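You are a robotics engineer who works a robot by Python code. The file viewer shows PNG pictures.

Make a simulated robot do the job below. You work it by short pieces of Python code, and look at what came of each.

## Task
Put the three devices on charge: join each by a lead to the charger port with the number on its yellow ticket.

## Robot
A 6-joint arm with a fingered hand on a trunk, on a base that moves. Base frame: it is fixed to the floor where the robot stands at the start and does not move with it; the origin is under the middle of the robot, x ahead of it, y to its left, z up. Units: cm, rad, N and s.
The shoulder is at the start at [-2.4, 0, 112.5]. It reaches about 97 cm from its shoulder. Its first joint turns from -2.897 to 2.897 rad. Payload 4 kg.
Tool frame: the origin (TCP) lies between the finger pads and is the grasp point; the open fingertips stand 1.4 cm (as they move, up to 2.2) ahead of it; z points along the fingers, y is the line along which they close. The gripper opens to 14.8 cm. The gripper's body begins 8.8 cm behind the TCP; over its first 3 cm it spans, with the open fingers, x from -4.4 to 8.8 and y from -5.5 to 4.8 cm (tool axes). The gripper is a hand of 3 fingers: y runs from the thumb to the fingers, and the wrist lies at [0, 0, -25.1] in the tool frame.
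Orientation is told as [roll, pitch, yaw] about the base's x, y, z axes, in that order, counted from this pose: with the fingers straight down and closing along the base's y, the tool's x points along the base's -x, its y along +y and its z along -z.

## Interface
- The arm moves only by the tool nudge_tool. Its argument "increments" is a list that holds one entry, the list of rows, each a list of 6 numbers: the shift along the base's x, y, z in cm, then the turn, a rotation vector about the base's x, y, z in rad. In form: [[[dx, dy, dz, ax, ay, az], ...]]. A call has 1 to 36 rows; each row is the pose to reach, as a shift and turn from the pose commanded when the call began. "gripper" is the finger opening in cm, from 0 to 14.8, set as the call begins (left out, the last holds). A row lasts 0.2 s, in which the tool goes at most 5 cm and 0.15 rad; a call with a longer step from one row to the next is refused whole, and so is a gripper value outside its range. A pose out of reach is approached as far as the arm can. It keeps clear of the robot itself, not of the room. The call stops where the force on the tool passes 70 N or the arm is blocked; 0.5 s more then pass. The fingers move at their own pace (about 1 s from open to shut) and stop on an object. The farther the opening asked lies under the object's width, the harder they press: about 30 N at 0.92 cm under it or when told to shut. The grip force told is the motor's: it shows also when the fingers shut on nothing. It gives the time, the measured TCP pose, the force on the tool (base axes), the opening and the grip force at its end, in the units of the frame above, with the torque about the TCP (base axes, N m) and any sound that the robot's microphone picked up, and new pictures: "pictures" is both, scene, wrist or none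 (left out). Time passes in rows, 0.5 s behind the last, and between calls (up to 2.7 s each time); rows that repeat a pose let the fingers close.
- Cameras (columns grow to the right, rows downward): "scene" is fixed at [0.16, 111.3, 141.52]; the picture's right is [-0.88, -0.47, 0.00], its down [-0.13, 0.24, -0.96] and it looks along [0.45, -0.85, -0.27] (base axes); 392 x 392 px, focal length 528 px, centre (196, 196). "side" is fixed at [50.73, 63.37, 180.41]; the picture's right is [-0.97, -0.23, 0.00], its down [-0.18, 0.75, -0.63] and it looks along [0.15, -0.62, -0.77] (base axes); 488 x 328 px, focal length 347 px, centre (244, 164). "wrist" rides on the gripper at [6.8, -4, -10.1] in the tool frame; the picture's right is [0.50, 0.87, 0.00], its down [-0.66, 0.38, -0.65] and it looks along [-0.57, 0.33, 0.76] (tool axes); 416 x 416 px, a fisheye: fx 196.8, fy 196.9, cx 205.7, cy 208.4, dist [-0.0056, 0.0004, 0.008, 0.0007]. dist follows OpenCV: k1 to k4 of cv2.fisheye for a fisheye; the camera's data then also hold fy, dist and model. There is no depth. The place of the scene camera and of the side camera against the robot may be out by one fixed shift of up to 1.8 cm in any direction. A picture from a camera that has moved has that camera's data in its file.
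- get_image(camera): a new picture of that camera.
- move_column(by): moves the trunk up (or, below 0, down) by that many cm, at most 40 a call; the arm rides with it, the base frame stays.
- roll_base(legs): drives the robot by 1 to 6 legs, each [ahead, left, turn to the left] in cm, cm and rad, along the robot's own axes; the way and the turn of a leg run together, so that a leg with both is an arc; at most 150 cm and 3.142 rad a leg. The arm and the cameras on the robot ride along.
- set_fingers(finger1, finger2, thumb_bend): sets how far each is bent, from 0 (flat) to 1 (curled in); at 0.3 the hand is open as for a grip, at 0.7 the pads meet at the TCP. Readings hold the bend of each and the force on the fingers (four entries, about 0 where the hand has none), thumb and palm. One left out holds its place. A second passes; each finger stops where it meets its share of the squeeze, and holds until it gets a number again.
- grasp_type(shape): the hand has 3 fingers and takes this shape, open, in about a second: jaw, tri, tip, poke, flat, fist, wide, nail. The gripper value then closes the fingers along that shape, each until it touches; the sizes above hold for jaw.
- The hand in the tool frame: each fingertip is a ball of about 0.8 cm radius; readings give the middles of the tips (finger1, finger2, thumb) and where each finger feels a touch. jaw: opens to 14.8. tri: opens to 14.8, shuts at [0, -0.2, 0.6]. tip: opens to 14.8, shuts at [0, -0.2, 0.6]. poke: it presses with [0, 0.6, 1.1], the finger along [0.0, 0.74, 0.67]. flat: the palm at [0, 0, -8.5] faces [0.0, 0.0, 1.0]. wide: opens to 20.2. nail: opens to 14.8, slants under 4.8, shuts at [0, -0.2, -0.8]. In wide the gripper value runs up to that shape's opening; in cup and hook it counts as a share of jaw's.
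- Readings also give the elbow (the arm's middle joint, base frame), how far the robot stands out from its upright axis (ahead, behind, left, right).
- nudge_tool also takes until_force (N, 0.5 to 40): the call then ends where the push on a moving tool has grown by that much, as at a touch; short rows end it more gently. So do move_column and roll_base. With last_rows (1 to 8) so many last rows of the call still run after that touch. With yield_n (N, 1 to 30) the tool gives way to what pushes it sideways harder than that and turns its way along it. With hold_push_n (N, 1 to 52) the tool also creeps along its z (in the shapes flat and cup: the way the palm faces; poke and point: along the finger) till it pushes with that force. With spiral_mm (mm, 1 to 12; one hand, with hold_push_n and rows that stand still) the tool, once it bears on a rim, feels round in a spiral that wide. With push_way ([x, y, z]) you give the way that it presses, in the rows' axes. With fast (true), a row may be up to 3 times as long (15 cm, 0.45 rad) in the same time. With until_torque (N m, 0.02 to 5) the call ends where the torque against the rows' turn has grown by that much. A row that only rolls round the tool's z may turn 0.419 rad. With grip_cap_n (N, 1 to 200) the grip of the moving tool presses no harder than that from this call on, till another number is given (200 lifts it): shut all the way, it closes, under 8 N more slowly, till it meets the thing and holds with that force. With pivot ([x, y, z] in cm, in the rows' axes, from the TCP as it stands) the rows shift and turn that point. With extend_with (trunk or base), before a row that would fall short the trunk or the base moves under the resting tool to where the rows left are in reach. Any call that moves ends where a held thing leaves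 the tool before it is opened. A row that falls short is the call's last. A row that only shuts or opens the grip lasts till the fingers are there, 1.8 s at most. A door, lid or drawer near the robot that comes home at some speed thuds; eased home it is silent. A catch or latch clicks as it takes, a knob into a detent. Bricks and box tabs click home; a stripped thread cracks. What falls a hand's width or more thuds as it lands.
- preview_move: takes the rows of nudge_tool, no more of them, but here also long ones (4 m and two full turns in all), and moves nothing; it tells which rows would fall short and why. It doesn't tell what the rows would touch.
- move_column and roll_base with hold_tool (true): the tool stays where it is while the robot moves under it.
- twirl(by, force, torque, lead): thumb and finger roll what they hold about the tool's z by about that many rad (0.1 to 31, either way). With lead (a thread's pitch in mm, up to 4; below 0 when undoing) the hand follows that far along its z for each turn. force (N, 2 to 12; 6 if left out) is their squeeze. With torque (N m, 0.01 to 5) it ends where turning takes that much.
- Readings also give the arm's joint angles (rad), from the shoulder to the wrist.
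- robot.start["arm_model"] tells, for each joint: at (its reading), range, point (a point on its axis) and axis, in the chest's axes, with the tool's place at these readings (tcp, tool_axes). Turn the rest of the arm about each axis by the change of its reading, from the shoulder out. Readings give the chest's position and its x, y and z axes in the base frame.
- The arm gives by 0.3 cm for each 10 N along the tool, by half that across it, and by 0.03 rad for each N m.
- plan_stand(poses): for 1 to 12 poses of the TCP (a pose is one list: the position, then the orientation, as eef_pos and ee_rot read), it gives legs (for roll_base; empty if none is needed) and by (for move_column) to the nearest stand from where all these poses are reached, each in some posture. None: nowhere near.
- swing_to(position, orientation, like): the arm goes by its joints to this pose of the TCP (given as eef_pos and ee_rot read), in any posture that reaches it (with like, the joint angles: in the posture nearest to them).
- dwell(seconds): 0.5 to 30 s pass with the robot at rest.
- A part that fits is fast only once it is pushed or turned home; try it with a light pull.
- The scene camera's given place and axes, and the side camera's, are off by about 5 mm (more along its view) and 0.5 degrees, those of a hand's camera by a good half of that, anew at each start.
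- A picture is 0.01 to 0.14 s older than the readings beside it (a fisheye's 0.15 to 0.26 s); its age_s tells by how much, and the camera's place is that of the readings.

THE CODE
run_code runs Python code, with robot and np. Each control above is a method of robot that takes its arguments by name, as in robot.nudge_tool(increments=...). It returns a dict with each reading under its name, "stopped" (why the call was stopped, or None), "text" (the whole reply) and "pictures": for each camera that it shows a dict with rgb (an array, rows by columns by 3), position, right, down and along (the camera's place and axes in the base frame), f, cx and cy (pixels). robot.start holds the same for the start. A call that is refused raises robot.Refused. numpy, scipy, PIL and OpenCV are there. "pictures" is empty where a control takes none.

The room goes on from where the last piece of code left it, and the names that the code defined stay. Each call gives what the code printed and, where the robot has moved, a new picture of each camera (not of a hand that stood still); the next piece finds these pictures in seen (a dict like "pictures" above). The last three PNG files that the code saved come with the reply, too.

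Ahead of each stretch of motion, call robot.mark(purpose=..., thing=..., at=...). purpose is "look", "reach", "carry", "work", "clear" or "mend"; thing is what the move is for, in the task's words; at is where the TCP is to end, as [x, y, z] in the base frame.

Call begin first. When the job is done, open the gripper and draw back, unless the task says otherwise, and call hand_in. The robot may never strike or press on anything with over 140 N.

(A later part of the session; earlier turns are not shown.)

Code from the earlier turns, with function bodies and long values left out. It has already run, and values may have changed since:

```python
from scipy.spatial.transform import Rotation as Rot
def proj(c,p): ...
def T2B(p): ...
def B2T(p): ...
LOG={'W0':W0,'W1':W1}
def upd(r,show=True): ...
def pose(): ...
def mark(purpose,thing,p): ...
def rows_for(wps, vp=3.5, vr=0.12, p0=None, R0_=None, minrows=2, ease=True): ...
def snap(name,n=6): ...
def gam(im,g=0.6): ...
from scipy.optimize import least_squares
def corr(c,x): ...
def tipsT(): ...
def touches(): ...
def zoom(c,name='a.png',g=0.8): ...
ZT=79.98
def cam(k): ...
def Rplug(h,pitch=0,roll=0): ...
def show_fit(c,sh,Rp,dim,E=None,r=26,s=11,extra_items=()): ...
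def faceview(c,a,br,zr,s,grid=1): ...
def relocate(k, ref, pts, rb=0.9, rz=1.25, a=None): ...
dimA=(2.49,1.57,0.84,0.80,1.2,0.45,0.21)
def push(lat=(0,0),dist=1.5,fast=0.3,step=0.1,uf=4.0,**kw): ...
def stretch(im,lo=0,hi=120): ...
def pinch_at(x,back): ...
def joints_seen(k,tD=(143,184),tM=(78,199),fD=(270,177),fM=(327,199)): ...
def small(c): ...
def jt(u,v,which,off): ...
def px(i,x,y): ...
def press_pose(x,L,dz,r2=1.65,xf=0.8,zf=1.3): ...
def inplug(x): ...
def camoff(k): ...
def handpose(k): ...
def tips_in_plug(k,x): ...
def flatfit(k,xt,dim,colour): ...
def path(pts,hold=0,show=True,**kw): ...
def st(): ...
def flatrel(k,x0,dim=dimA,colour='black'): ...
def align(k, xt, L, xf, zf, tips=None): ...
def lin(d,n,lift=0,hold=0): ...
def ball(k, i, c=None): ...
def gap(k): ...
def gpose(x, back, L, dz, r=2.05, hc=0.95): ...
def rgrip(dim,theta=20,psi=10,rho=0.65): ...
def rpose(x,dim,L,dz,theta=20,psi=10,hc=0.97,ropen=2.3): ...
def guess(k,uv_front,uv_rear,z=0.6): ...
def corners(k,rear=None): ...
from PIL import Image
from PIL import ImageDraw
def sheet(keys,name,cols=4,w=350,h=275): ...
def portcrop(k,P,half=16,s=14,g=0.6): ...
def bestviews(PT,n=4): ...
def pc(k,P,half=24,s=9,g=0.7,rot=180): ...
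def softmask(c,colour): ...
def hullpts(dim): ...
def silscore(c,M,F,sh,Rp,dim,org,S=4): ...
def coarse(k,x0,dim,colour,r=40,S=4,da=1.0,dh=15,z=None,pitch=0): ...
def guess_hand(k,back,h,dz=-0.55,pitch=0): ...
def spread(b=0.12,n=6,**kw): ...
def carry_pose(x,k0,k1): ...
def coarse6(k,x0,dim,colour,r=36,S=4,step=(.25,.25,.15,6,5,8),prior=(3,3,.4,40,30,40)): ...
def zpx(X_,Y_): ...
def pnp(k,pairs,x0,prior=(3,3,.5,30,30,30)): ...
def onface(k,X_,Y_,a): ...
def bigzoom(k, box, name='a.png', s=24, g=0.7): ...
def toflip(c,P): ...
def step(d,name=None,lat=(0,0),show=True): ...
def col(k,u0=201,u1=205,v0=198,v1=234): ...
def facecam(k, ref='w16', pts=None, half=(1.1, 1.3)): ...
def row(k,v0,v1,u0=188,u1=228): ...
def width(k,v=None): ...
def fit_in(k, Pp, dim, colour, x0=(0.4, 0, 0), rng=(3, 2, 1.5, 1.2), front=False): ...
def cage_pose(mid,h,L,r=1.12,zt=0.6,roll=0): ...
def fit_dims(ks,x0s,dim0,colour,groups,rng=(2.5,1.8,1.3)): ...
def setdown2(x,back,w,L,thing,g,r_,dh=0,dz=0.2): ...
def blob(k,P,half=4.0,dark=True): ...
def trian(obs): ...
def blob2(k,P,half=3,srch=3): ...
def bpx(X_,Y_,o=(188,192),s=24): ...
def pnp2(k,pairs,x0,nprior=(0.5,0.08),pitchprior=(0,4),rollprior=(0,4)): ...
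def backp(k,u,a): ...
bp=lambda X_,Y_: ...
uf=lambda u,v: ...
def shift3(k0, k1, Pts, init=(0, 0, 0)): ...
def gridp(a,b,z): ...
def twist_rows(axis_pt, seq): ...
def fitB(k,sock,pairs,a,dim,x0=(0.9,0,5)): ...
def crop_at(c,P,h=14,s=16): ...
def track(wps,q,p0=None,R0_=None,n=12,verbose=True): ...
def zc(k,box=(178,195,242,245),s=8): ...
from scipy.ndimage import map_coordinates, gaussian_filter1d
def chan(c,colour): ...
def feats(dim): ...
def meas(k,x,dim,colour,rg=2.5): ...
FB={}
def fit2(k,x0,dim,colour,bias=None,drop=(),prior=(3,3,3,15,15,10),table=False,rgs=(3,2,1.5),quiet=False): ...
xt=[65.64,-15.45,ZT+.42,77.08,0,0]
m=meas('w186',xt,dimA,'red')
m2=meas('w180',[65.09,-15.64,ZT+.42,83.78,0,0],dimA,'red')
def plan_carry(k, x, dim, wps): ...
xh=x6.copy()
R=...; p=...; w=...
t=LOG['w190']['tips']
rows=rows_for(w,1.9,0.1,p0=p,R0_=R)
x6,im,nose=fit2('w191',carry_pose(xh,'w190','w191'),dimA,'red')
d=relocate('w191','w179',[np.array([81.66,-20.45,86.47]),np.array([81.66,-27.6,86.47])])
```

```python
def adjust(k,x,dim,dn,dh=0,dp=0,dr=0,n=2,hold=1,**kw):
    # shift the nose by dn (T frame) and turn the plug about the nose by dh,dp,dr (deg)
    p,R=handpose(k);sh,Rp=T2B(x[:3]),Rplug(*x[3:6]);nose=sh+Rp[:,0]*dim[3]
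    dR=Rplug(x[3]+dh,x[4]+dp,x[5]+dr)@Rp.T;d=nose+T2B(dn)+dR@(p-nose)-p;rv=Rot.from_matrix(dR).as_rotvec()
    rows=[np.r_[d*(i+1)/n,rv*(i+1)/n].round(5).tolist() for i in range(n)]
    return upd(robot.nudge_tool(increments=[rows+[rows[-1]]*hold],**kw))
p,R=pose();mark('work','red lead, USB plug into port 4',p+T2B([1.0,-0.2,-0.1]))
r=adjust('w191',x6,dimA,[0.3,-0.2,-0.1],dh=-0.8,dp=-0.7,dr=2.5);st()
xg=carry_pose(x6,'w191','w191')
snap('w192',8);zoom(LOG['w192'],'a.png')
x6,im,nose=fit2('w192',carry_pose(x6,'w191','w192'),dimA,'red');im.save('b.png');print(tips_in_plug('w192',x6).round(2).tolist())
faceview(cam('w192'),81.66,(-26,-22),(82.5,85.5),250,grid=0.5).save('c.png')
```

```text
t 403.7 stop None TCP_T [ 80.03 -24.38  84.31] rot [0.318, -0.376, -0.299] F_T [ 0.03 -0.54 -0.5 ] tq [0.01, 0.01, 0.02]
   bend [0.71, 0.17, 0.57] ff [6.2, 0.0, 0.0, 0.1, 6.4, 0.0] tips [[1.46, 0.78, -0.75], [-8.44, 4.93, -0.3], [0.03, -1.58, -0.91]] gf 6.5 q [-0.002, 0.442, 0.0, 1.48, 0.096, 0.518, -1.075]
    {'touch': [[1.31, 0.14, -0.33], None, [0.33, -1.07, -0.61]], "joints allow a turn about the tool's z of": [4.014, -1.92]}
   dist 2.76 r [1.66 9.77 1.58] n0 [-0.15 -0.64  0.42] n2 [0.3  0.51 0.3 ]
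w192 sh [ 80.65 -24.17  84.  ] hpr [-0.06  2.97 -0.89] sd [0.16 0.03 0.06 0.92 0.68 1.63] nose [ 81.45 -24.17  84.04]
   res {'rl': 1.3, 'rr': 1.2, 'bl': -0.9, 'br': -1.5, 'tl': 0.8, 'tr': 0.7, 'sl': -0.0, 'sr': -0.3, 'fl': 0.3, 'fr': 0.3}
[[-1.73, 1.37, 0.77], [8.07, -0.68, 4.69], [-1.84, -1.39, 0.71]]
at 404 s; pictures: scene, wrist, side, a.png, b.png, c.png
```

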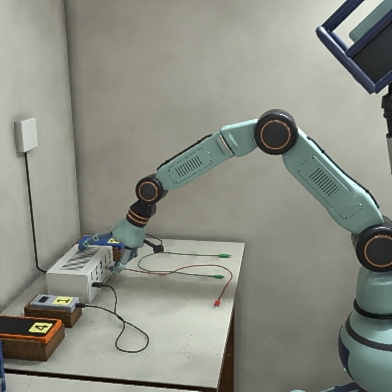

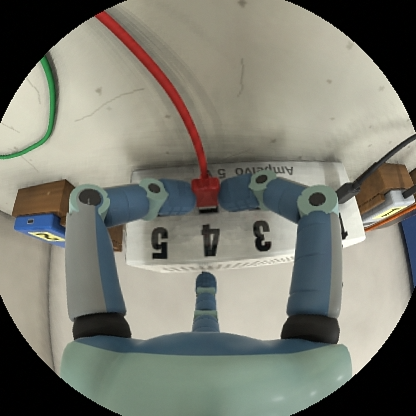

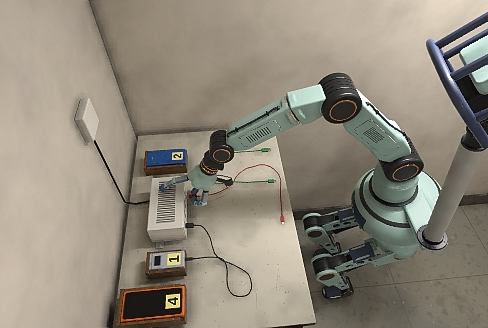

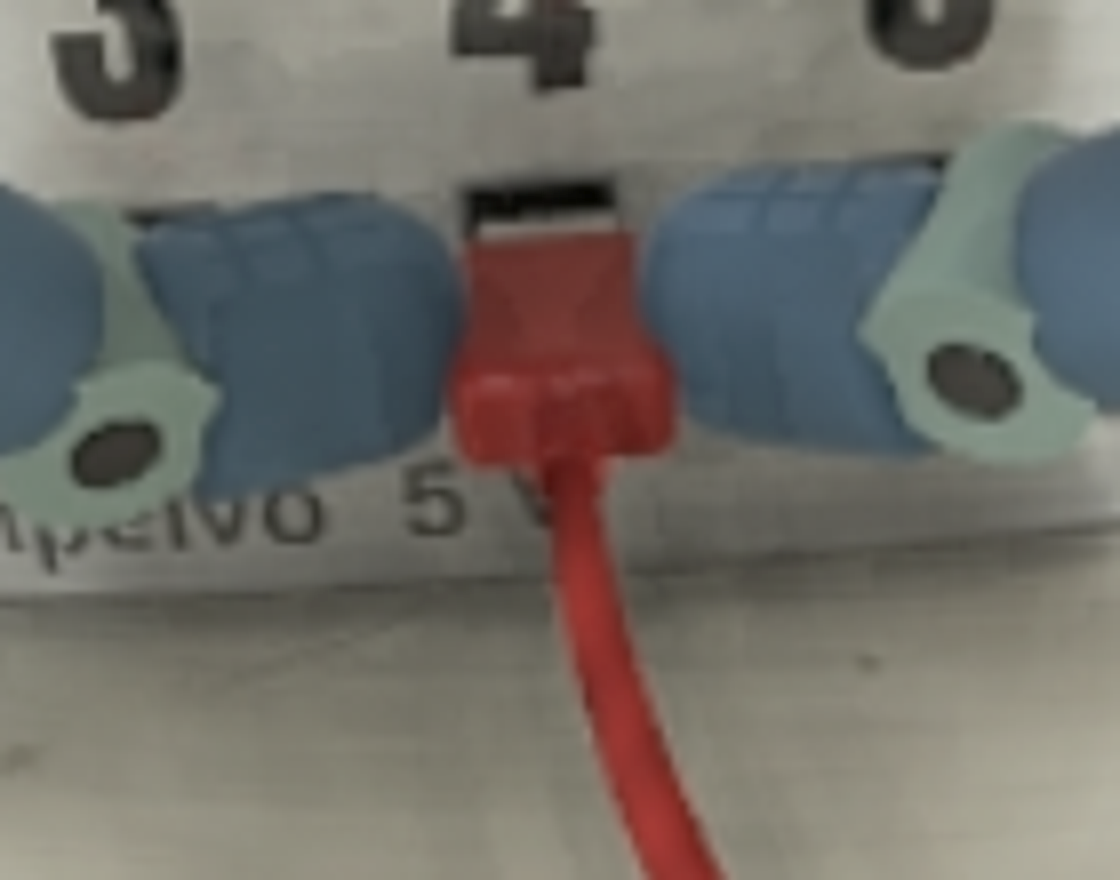

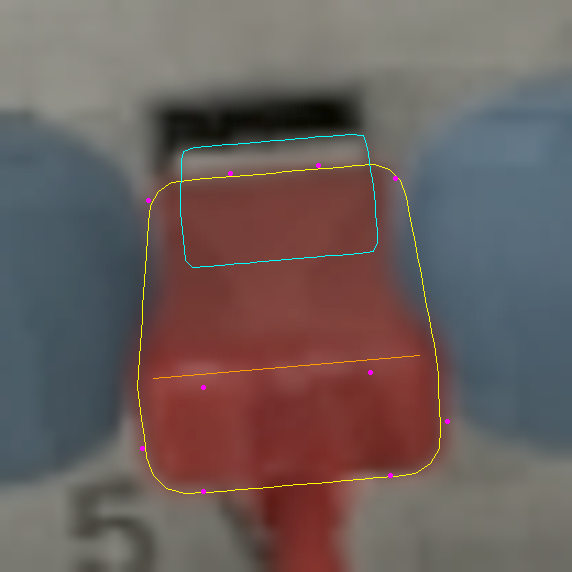

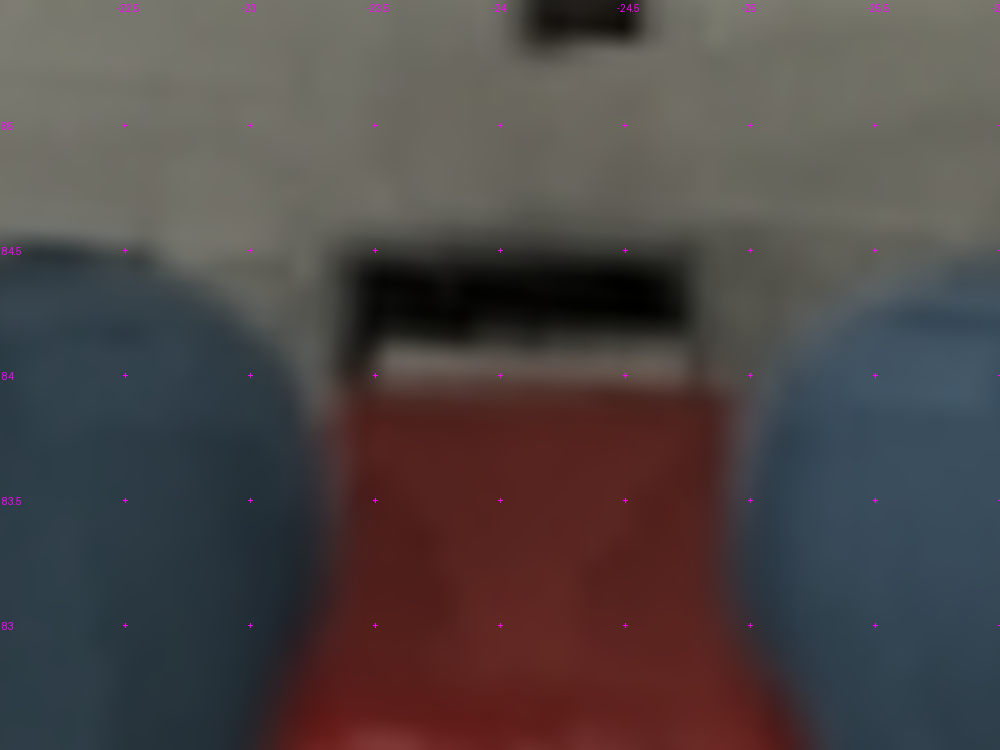

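```python
r=push(lat=(0.06,0.08),dist=1.1,fast=0.2,step=0.1,uf=3.0);st()
snap('w193',8);zoom(LOG['w193'],'a.png')
x6,im,nose=fit2('w193',carry_pose(x6,'w192','w193'),dimA,'red');im.save('b.png');print(tips_in_plug('w193',x6).round(2).tolist())
faceview(cam('w193'),81.66,(-26,-22),(82.5,85.5),250,grid=0.5).save('c.png')
```

```text
t 405.7 stop stopped in row 7: the force on the tool changed by as much as was asked; the commanded pose now lies on the row's line, as far along as the tool got TCP_T [ 80.59 -24.2   84.43] rot [0.318, -0.379, -0.299] F_T [-0.92 -0.53 -0.1 ] tq [-0.02, -0.01, 0.0]
   bend [0.7, 0.17, 0.56] ff [6.1, 0.0, 0.0, 0.0, 6.4, 0.1] tips [[1.65, 0.71, -0.81], [-8.44, 4.93, -0.3], [0.03, -1.58, -0.91]] gf 6.2 q [-0.003, 0.452, 0.0, 1.456, 0.093, 0.531, -1.07]
    {'touch': [[1.34, 0.15, -0.33], None, [0.42, -1.22, -0.56]], "joints allow a turn about the tool's z of": [4.014, -1.92], 'stopped in row 7': "the force on the tool changed by as much as was asked; the commanded pose now lies on the row's line, as far along as the tool got"}
[[ 79.3  -22.74  84.74]
 [ 89.08 -24.72  89.25]
 [ 79.4  -25.54  84.76]] [[79.5, -23.35, 84.27], None, [79.44, -25.01, 84.41]]
   dist 2.81 r [1.8  9.77 1.58] n0 [-0.31 -0.56  0.48] n2 [0.39 0.36 0.35]
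w193 sh [ 81.08 -24.04  83.96] hpr [ 0.69  4.21 -1.6 ] sd [0.12 0.03 0.05 0.89 0.57 1.44] nose [ 81.88 -24.03  84.02]
   res {'rl': 0.6, 'rr': 0.6, 'bl': -0.5, 'br': -1.2, 'tl': 0.5, 'tr': 0.6, 'sl': 0.1, 'sr': -0.4, 'fl': 0.5, 'fr': 0.5}
[[-1.81, 1.45, 0.8], [8.25, -0.78, 4.5], [-1.75, -1.36, 0.73]]
at 406 s; pictures: scene, wrist, side, a.png, b.png, c.png
```

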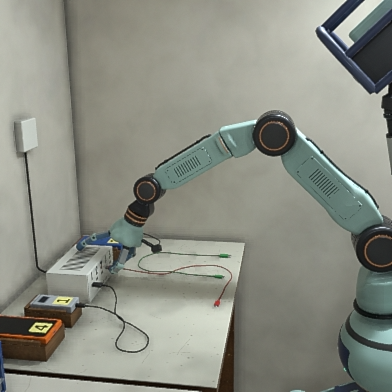

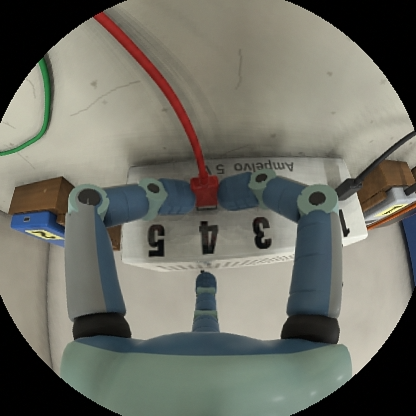

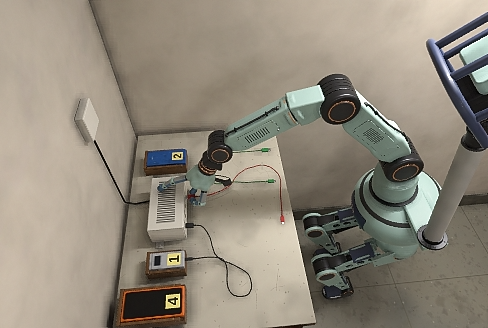

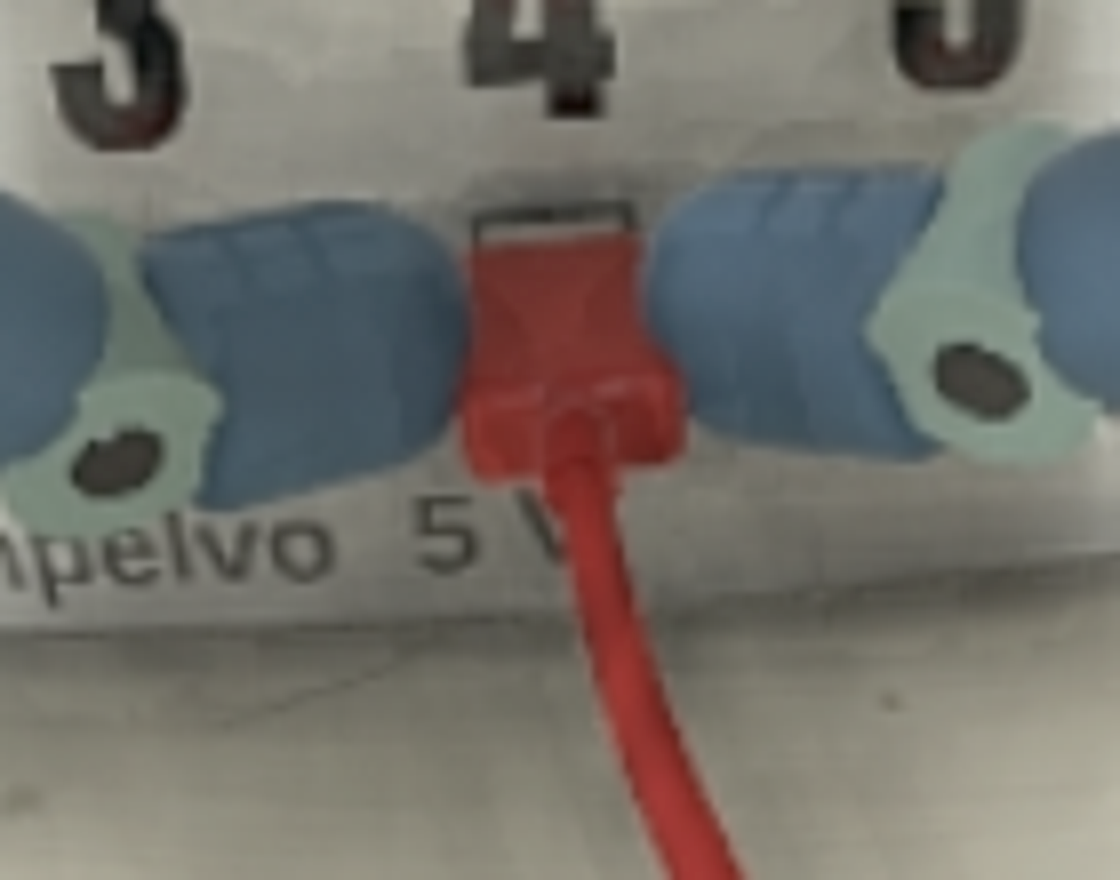

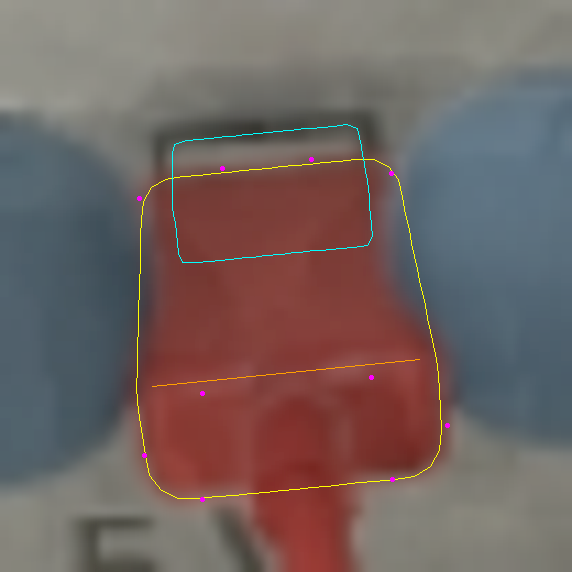

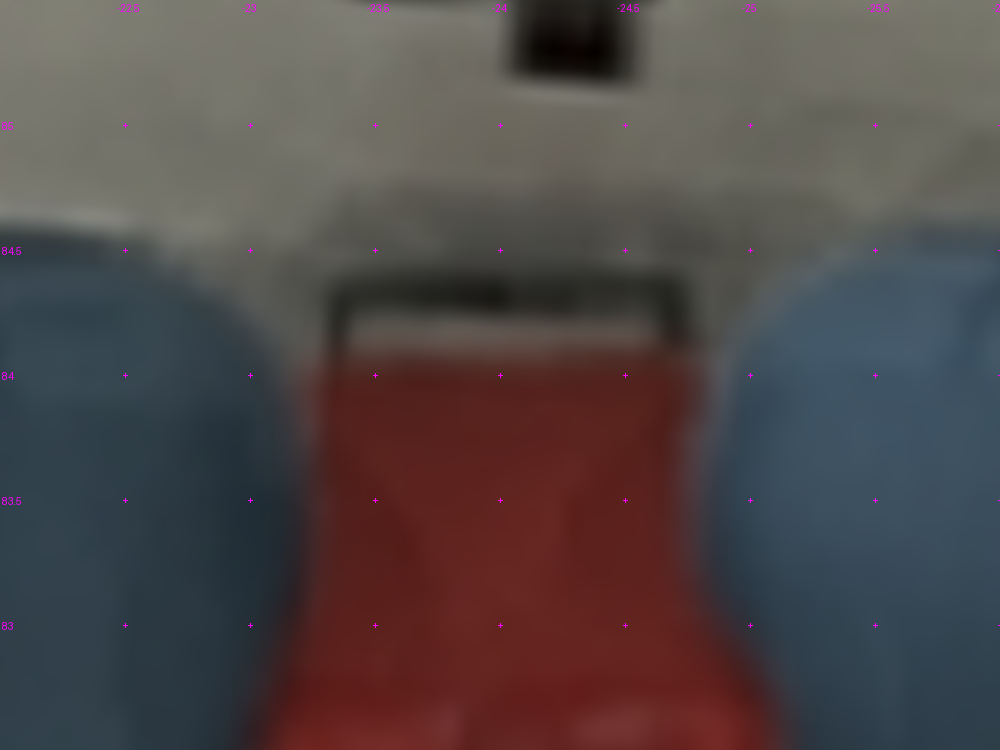

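```python
r=step(0.3,'w194',lat=(0,0.04));st();print(tipsT(),touches())
zoom(LOG['w194'],'a.png')
x6,im,nose=fit2('w194',carry_pose(x6,'w193','w194'),dimA,'red');im.save('b.png');print(tips_in_plug('w194',x6).round(2).tolist())
faceview(cam('w194'),81.66,(-26,-22),(82.5,85.5),250,grid=0.5).save('c.png')
```

```text
t 406.5 None TCP [ 80.76 -24.15  84.44] F [-3.87 -0.78 -0.4 ] mean [-3.87 -0.78 -0.4 ] ff [6.0, 0.0, 0.0, 0.0, 6.7, 0.1] [1.65, 0.71, -0.81] [0.03, -1.58, -0.91] []
   dist 2.81 r [1.8  9.77 1.58] n0 [-0.25 -0.72  0.53] n2 [0.41 0.4  0.46]
[[ 79.48 -22.69  84.76]
 [ 89.27 -24.7   89.23]
 [ 79.57 -25.49  84.78]] [[79.57, -23.4, 84.17], None, [79.67, -24.91, 84.33]]
w194 sh [ 81.11 -24.19  84.03] hpr [ 1.77  4.51 -3.53] sd [0.14 0.03 0.06 0.87 0.69 1.6 ] nose [ 81.91 -24.17  84.09]
   res {'rl': 1.2, 'rr': 1.1, 'bl': -0.5, 'br': -1.6, 'tl': 0.7, 'tr': 0.5, 'sl': 0.3, 'sr': -0.7, 'fl': -0.0, 'fr': 0.1}
[[-1.7, 1.46, 0.87], [8.34, -1.09, 4.41], [-1.69, -1.35, 0.71]]
at 407 s; pictures: scene, wrist, side, a.png, b.png, c.png
```

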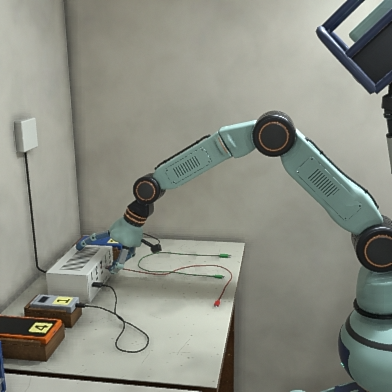

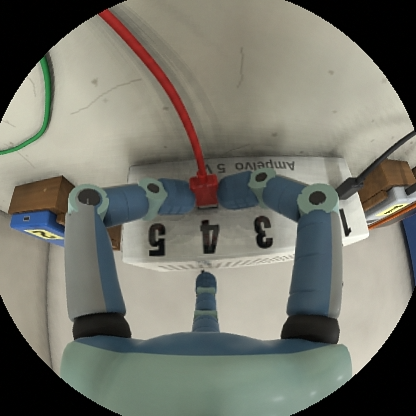

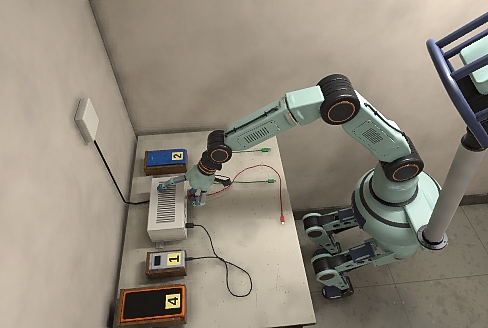

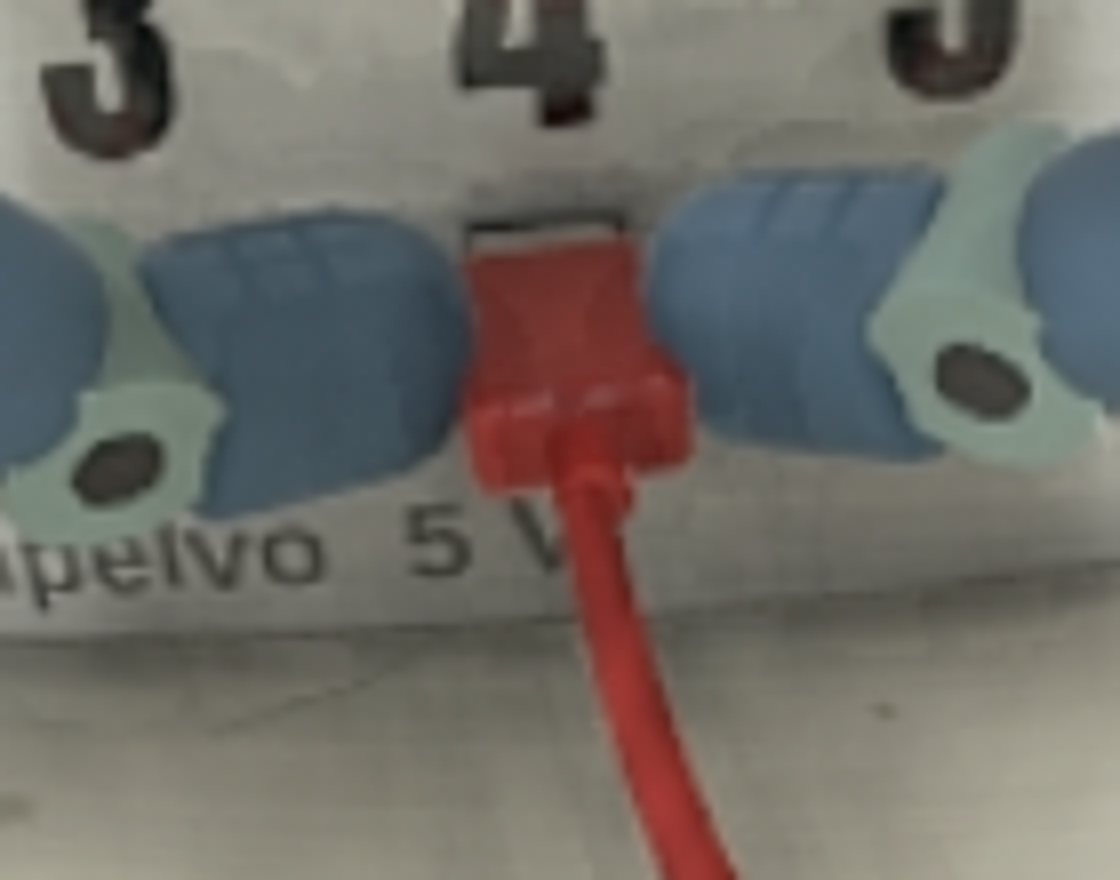

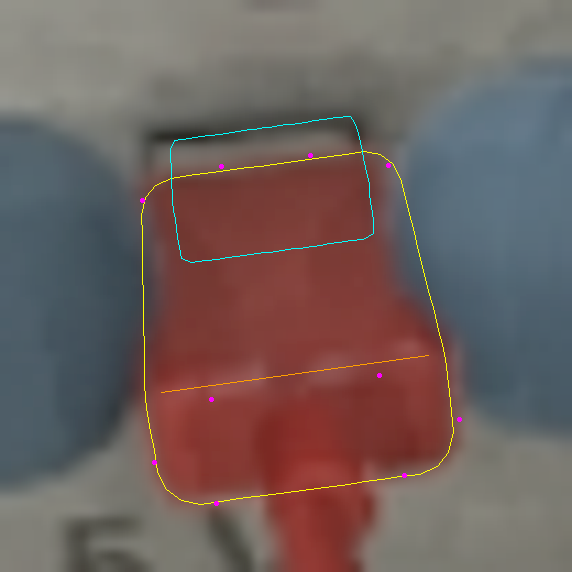

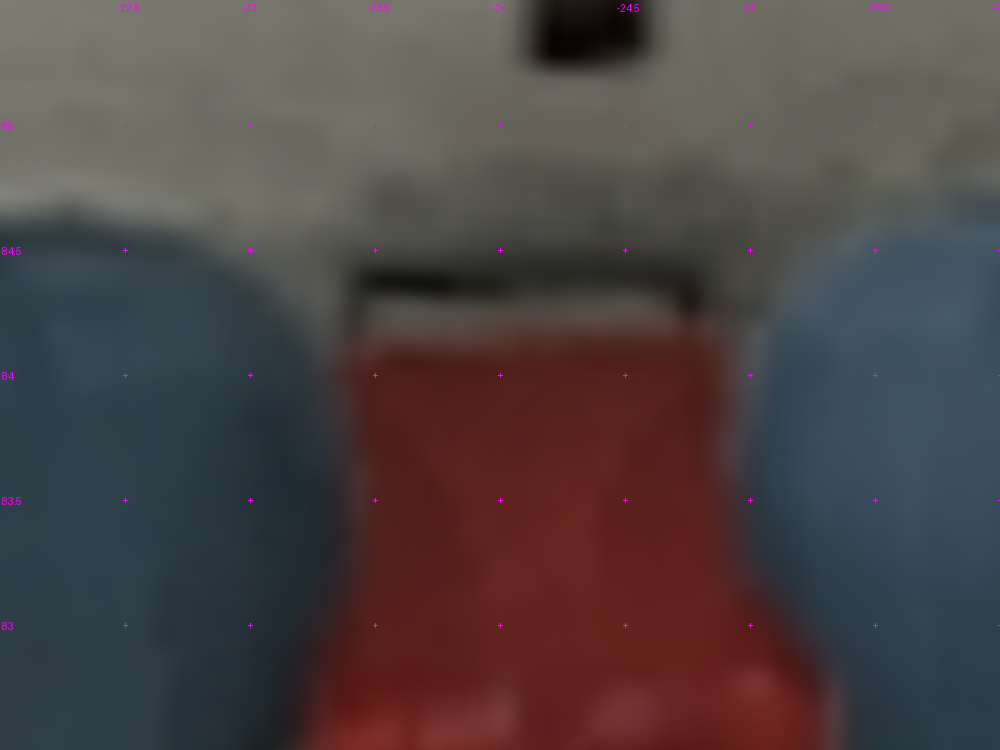

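```python
W=Image.new('RGB',(1600,900))
for i,k in enumerate(['w128','w129','w130','w131','w132','w133','w134','w135','w136','w193','w194']):
    b0=-13.265 if i<9 else -24.05
    im=gam(faceview(cam(k),81.66,(b0-1.5,b0+1.5),(83.0,85.25),133,grid=0),0.6);ImageDraw.Draw(im).text((4,4),k+' '+str(B2T(LOG[k]['tcp']).round(2)),fill=(255,255,0))
    W.paste(im,(400*(i%4),300*(i//4)))
W.save('a.png')
```

```text
at 407 s; pictures: a.png
```

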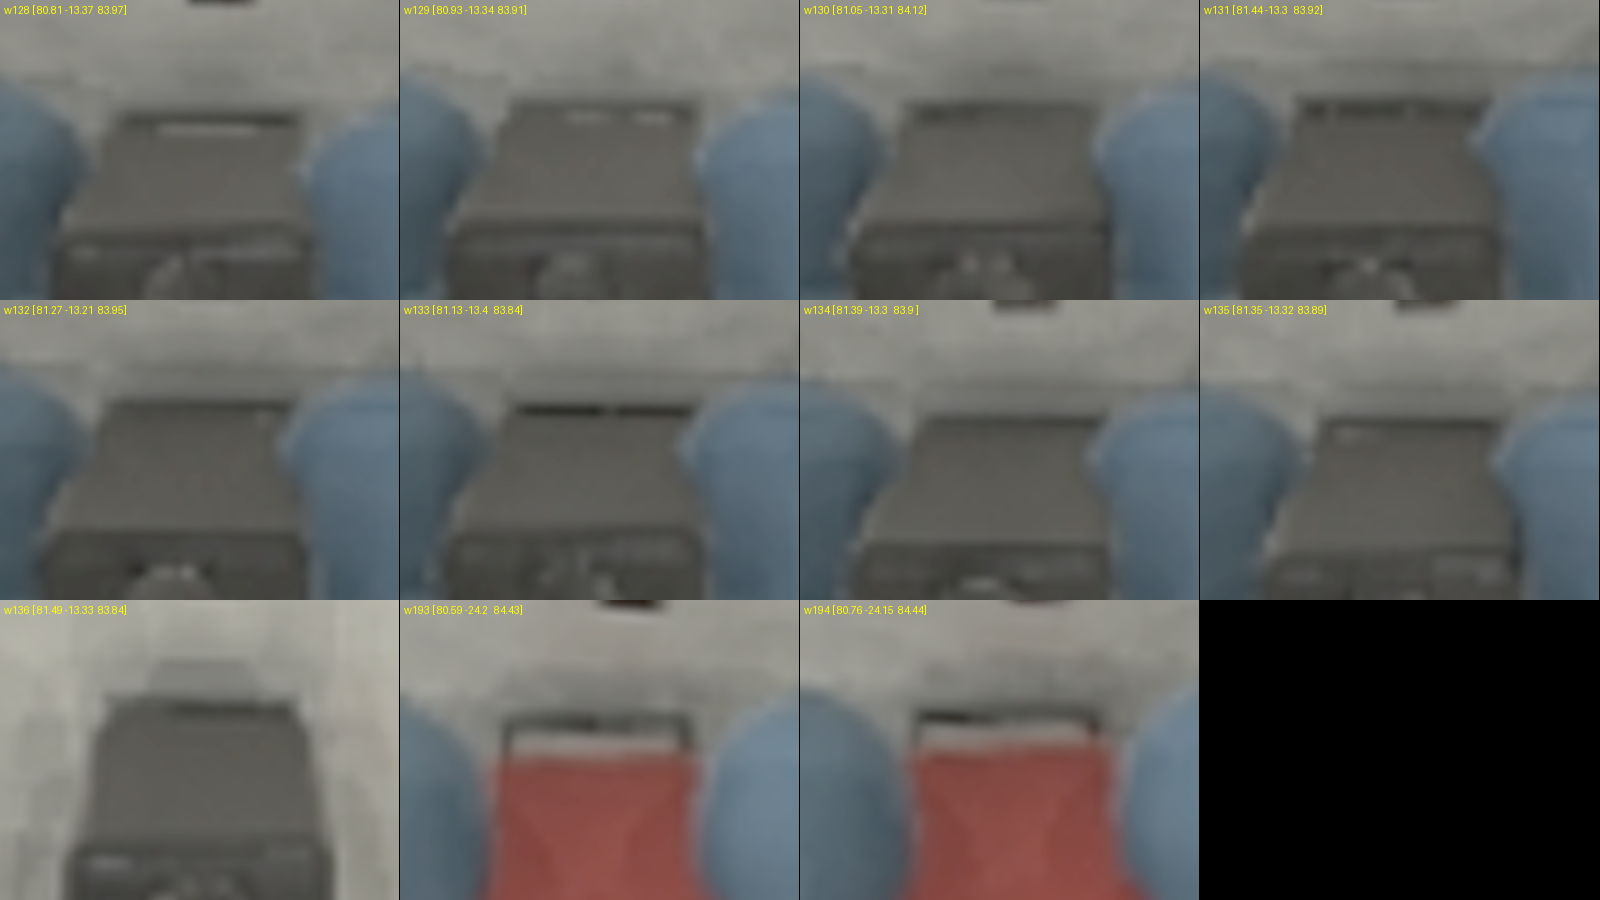

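```python
r=step(0.25,'w195',lat=(0.03,0.12));st();print(tipsT(),touches())
zoom(LOG['w195'],'a.png')
x6,im,nose=fit2('w195',carry_pose(x6,'w194','w195'),dimA,'red');im.save('b.png');print(tips_in_plug('w195',x6).round(2).tolist())
faceview(cam('w195'),81.66,(-26,-22),(82.5,85.5),250,grid=0.5).save('c.png')
```

```text
t 407.2 None TCP [ 80.8  -24.22  84.52] F [-2.5  -0.51 -0.4 ] mean [-2.5  -0.51 -0.4 ] ff [5.5, 0.0, 0.0, 0.0, 6.1, 0.0] [1.61, 0.55, -0.82] [0.03, -1.58, -0.91] []
   dist 2.65 r [1.7  9.77 1.58] n0 [-0.22 -0.52  0.61] n2 [0.4  0.26 0.6 ]
[[ 79.47 -22.91  84.82]
 [ 89.33 -24.8   89.27]
 [ 79.61 -25.56  84.86]] [[79.67, -23.44, 84.21], None, [79.71, -25.09, 84.26]]
w195 sh [ 80.86 -24.15  84.21] hpr [ 1.08 -3.59 -0.5 ] sd [0.24 0.06 0.1  1.51 0.9  2.89] nose [ 81.66 -24.14  84.16]
   res {'rl': -1.4, 'rr': -1.4, 'bl': 11.0, 'br': 9.9, 'tl': -5.0, 'tr': -0.8, 'sl': -0.1, 'sr': 0.6, 'fl': -1.4, 'fr': -1.4}
[[-1.38, 1.35, 0.57], [8.12, -0.75, 5.65], [-1.29, -1.3, 0.59]]
at 407 s; pictures: scene, wrist, side, a.png, b.png, c.png
```

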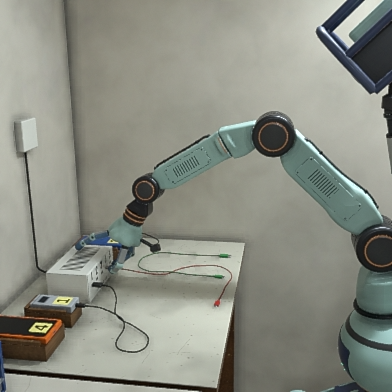

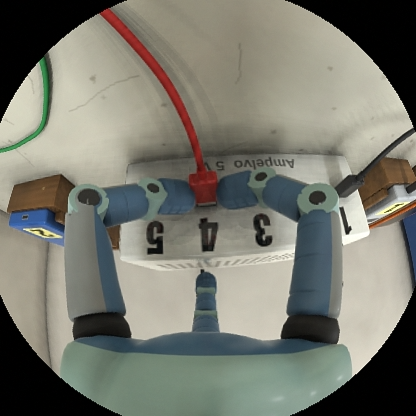

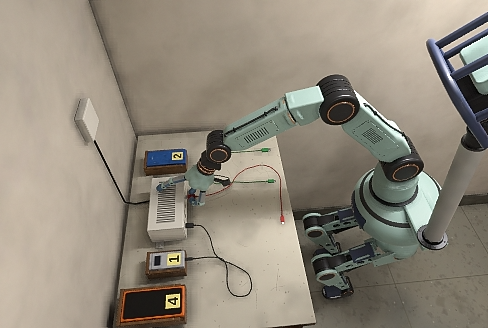

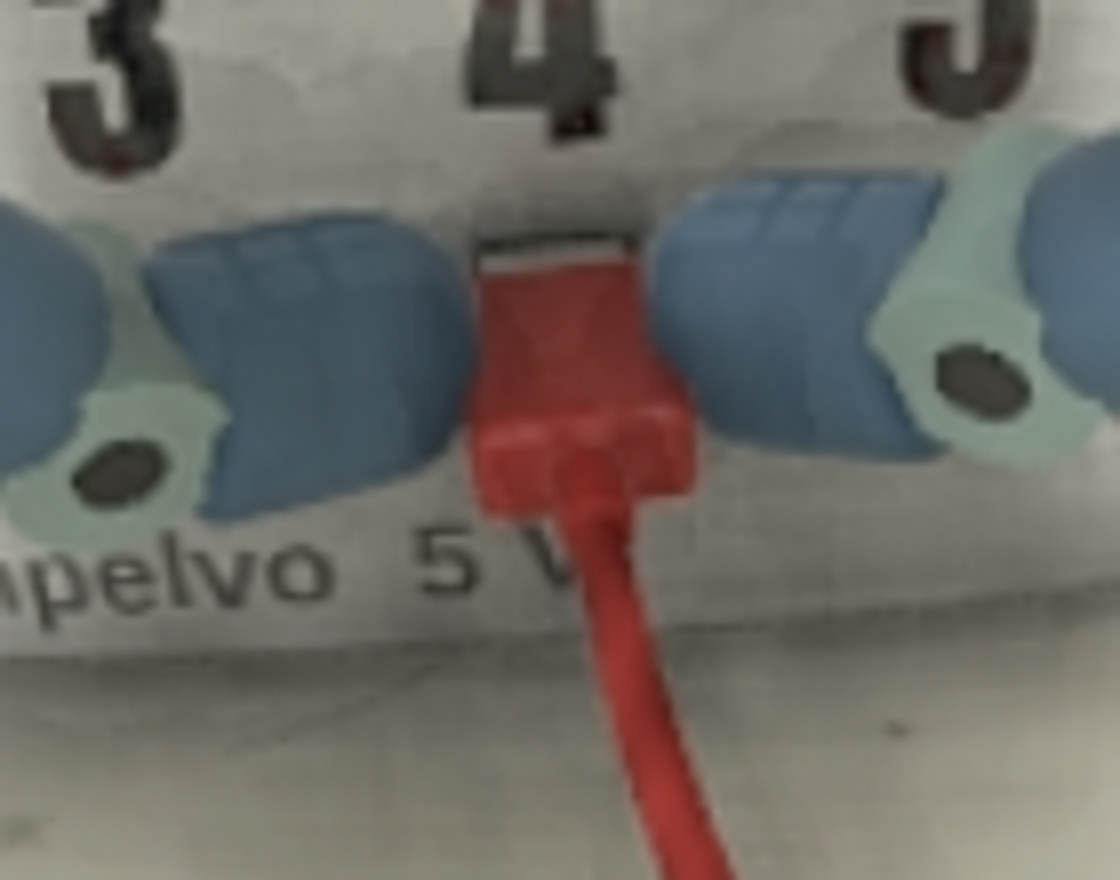

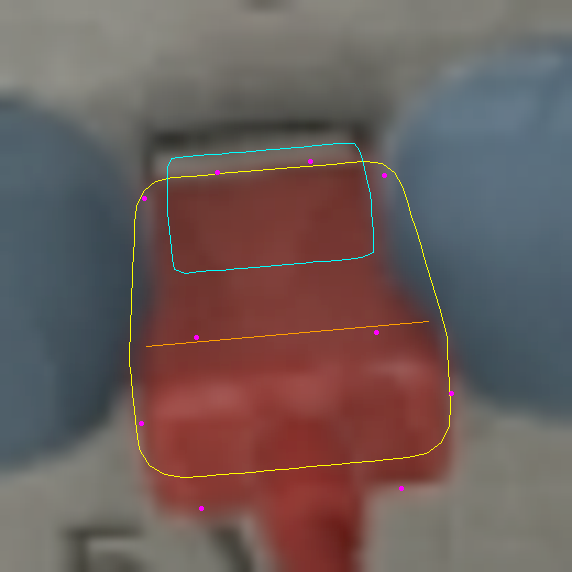

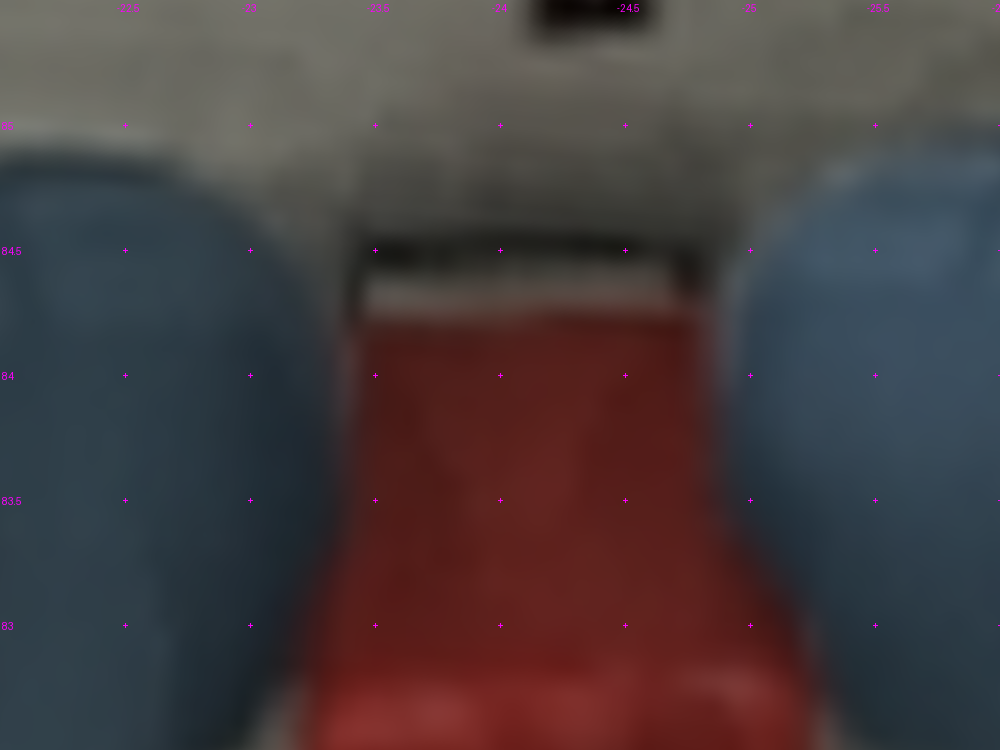

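```python
r=path([[-0.15,0,-0.04],[-0.3,0,-0.08]],hold=3);st();print(tipsT(),touches())
snap('w196',8)
zoom(LOG['w196'],'a.png')
faceview(cam('w196'),81.66,(-26,-22),(82.5,85.5),250,grid=0.5).save('c.png')
```

```text
t 408.3 stop None TCP_T [ 80.67 -24.12  84.39] rot [0.318, -0.378, -0.3] F_T [ 0.69 -0.13  0.  ] tq [0.01, 0.01, 0.03]
   bend [0.7, 0.17, 0.56] ff [5.8, 0.1, 0.0, 0.0, 5.7, 0.1] tips [[1.48, 0.65, -0.84], [-8.44, 4.93, -0.3], [0.03, -1.58, -0.91]] gf 5.6 q [-0.003, 0.457, 0.0, 1.445, 0.093, 0.536, -1.07]
    {'mean force': [0.39, -0.18, 0.09], 'touch': [[1.32, 0.14, -0.18], None, [0.47, -1.15, -0.26]], "joints allow a turn about the tool's z of": [4.014, -1.92]}
   dist 2.66 r [1.62 9.77 1.58] n0 [-0.16 -0.51  0.66] n2 [0.44 0.43 0.65]
[[ 79.48 -22.81  84.77]
 [ 89.17 -24.66  89.2 ]
 [ 79.49 -25.47  84.72]] [[79.67, -23.29, 84.1], None, [79.66, -24.84, 84.11]]
at 408 s; pictures: scene, wrist, side, a.png, c.png
```

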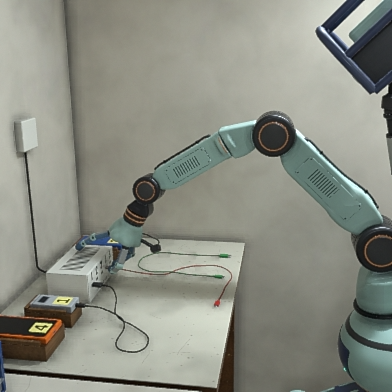

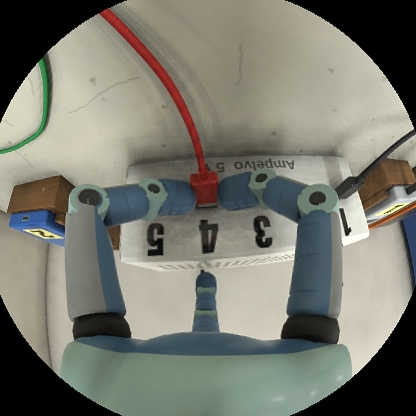

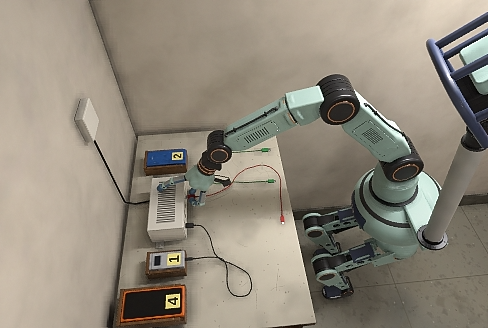

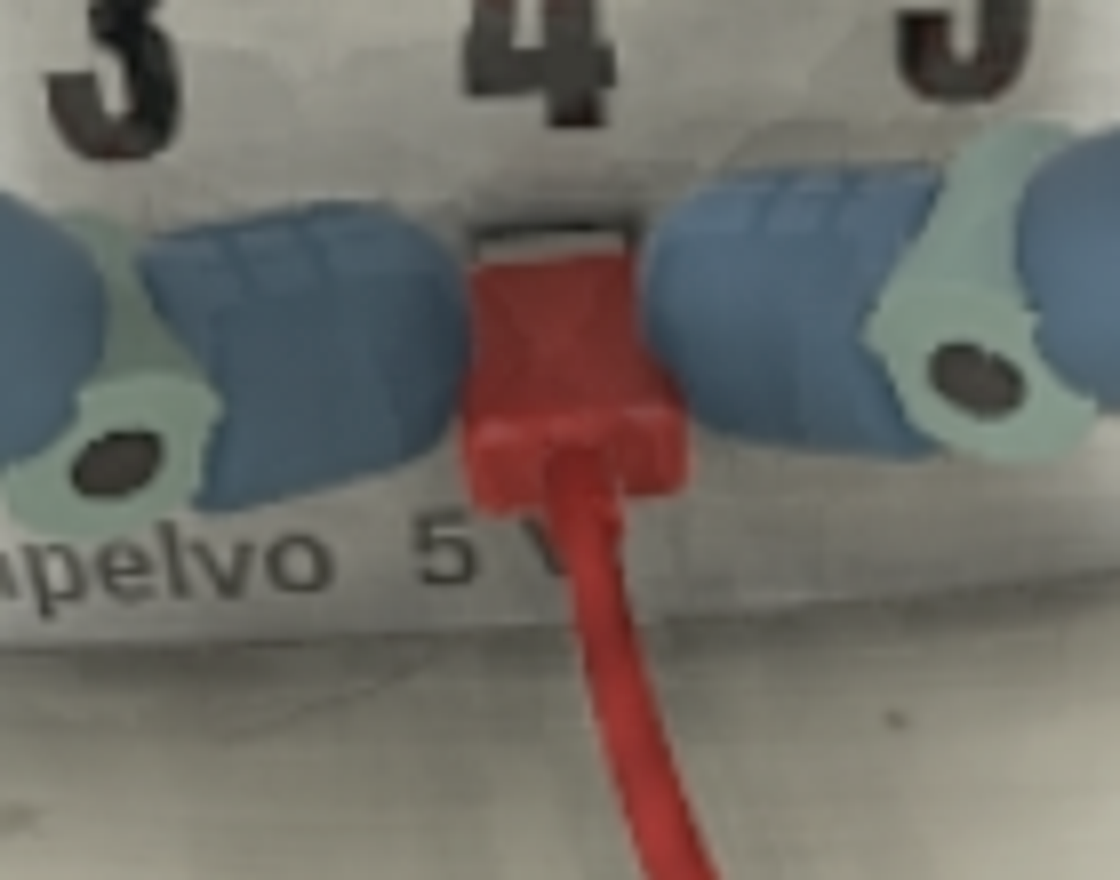

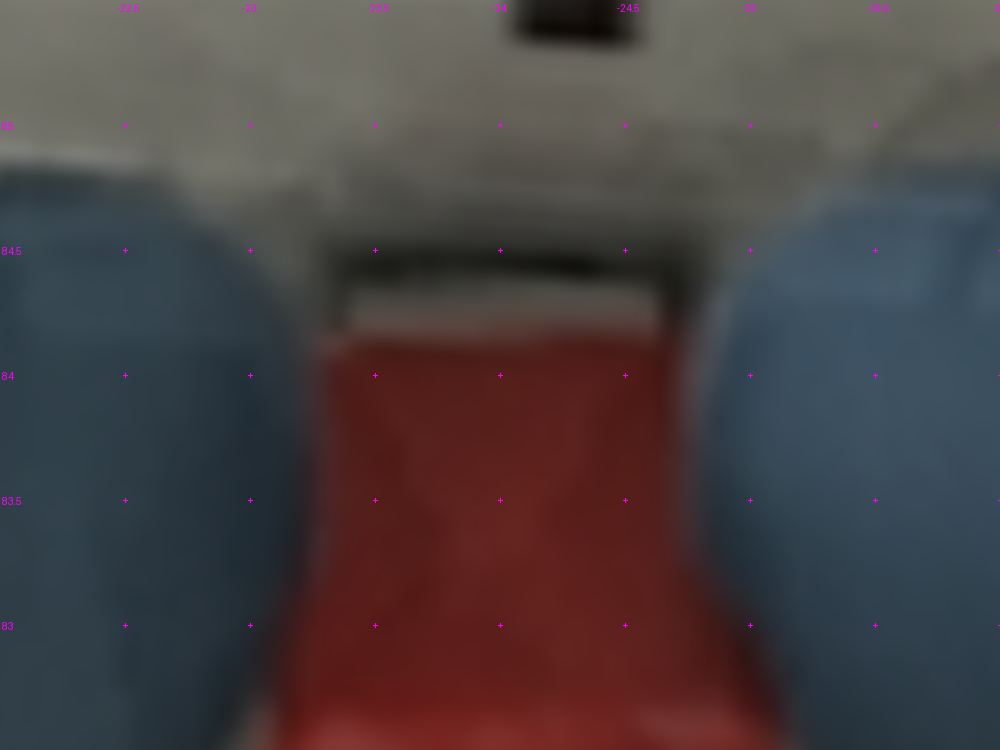

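```python
r=path([[-0.1,0,0],[-0.2,0,0]],hold=4);st();print(tipsT(),touches())
snap('w197',8)
zoom(LOG['w197'],'a.png')
faceview(cam('w197'),81.66,(-26,-22),(82.5,85.5),250,grid=0.5).save('c.png')
```

```text
t 409.6 stop None TCP_T [ 80.55 -24.2   84.35] rot [0.318, -0.375, -0.301] F_T [-0.63  0.32  0.1 ] tq [0.03, 0.0, 0.0]
   bend [0.7, 0.17, 0.56] ff [5.7, 0.1, 0.1, 0.0, 5.5, 0.0] tips [[1.48, 0.65, -0.84], [-8.44, 4.93, -0.3], [0.03, -1.58, -0.91]] gf 5.6 q [-0.002, 0.452, 0.0, 1.457, 0.093, 0.531, -1.072]
    {'mean force': [0.25, 0.2, 0.09], 'touch': [[1.36, 0.09, -0.21], None, [0.33, -1.18, -0.51]], "joints allow a turn about the tool's z of": [4.014, -1.92]}
   dist 2.66 r [1.62 9.77 1.58] n0 [-0.12 -0.56  0.63] n2 [0.3 0.4 0.4]
[[ 79.36 -22.88  84.74]
 [ 89.06 -24.75  89.14]
 [ 79.37 -25.54  84.68]] [[79.48, -23.38, 84.06], None, [79.51, -25.02, 84.34]]
at 410 s; pictures: scene, wrist, side, a.png, c.png
```

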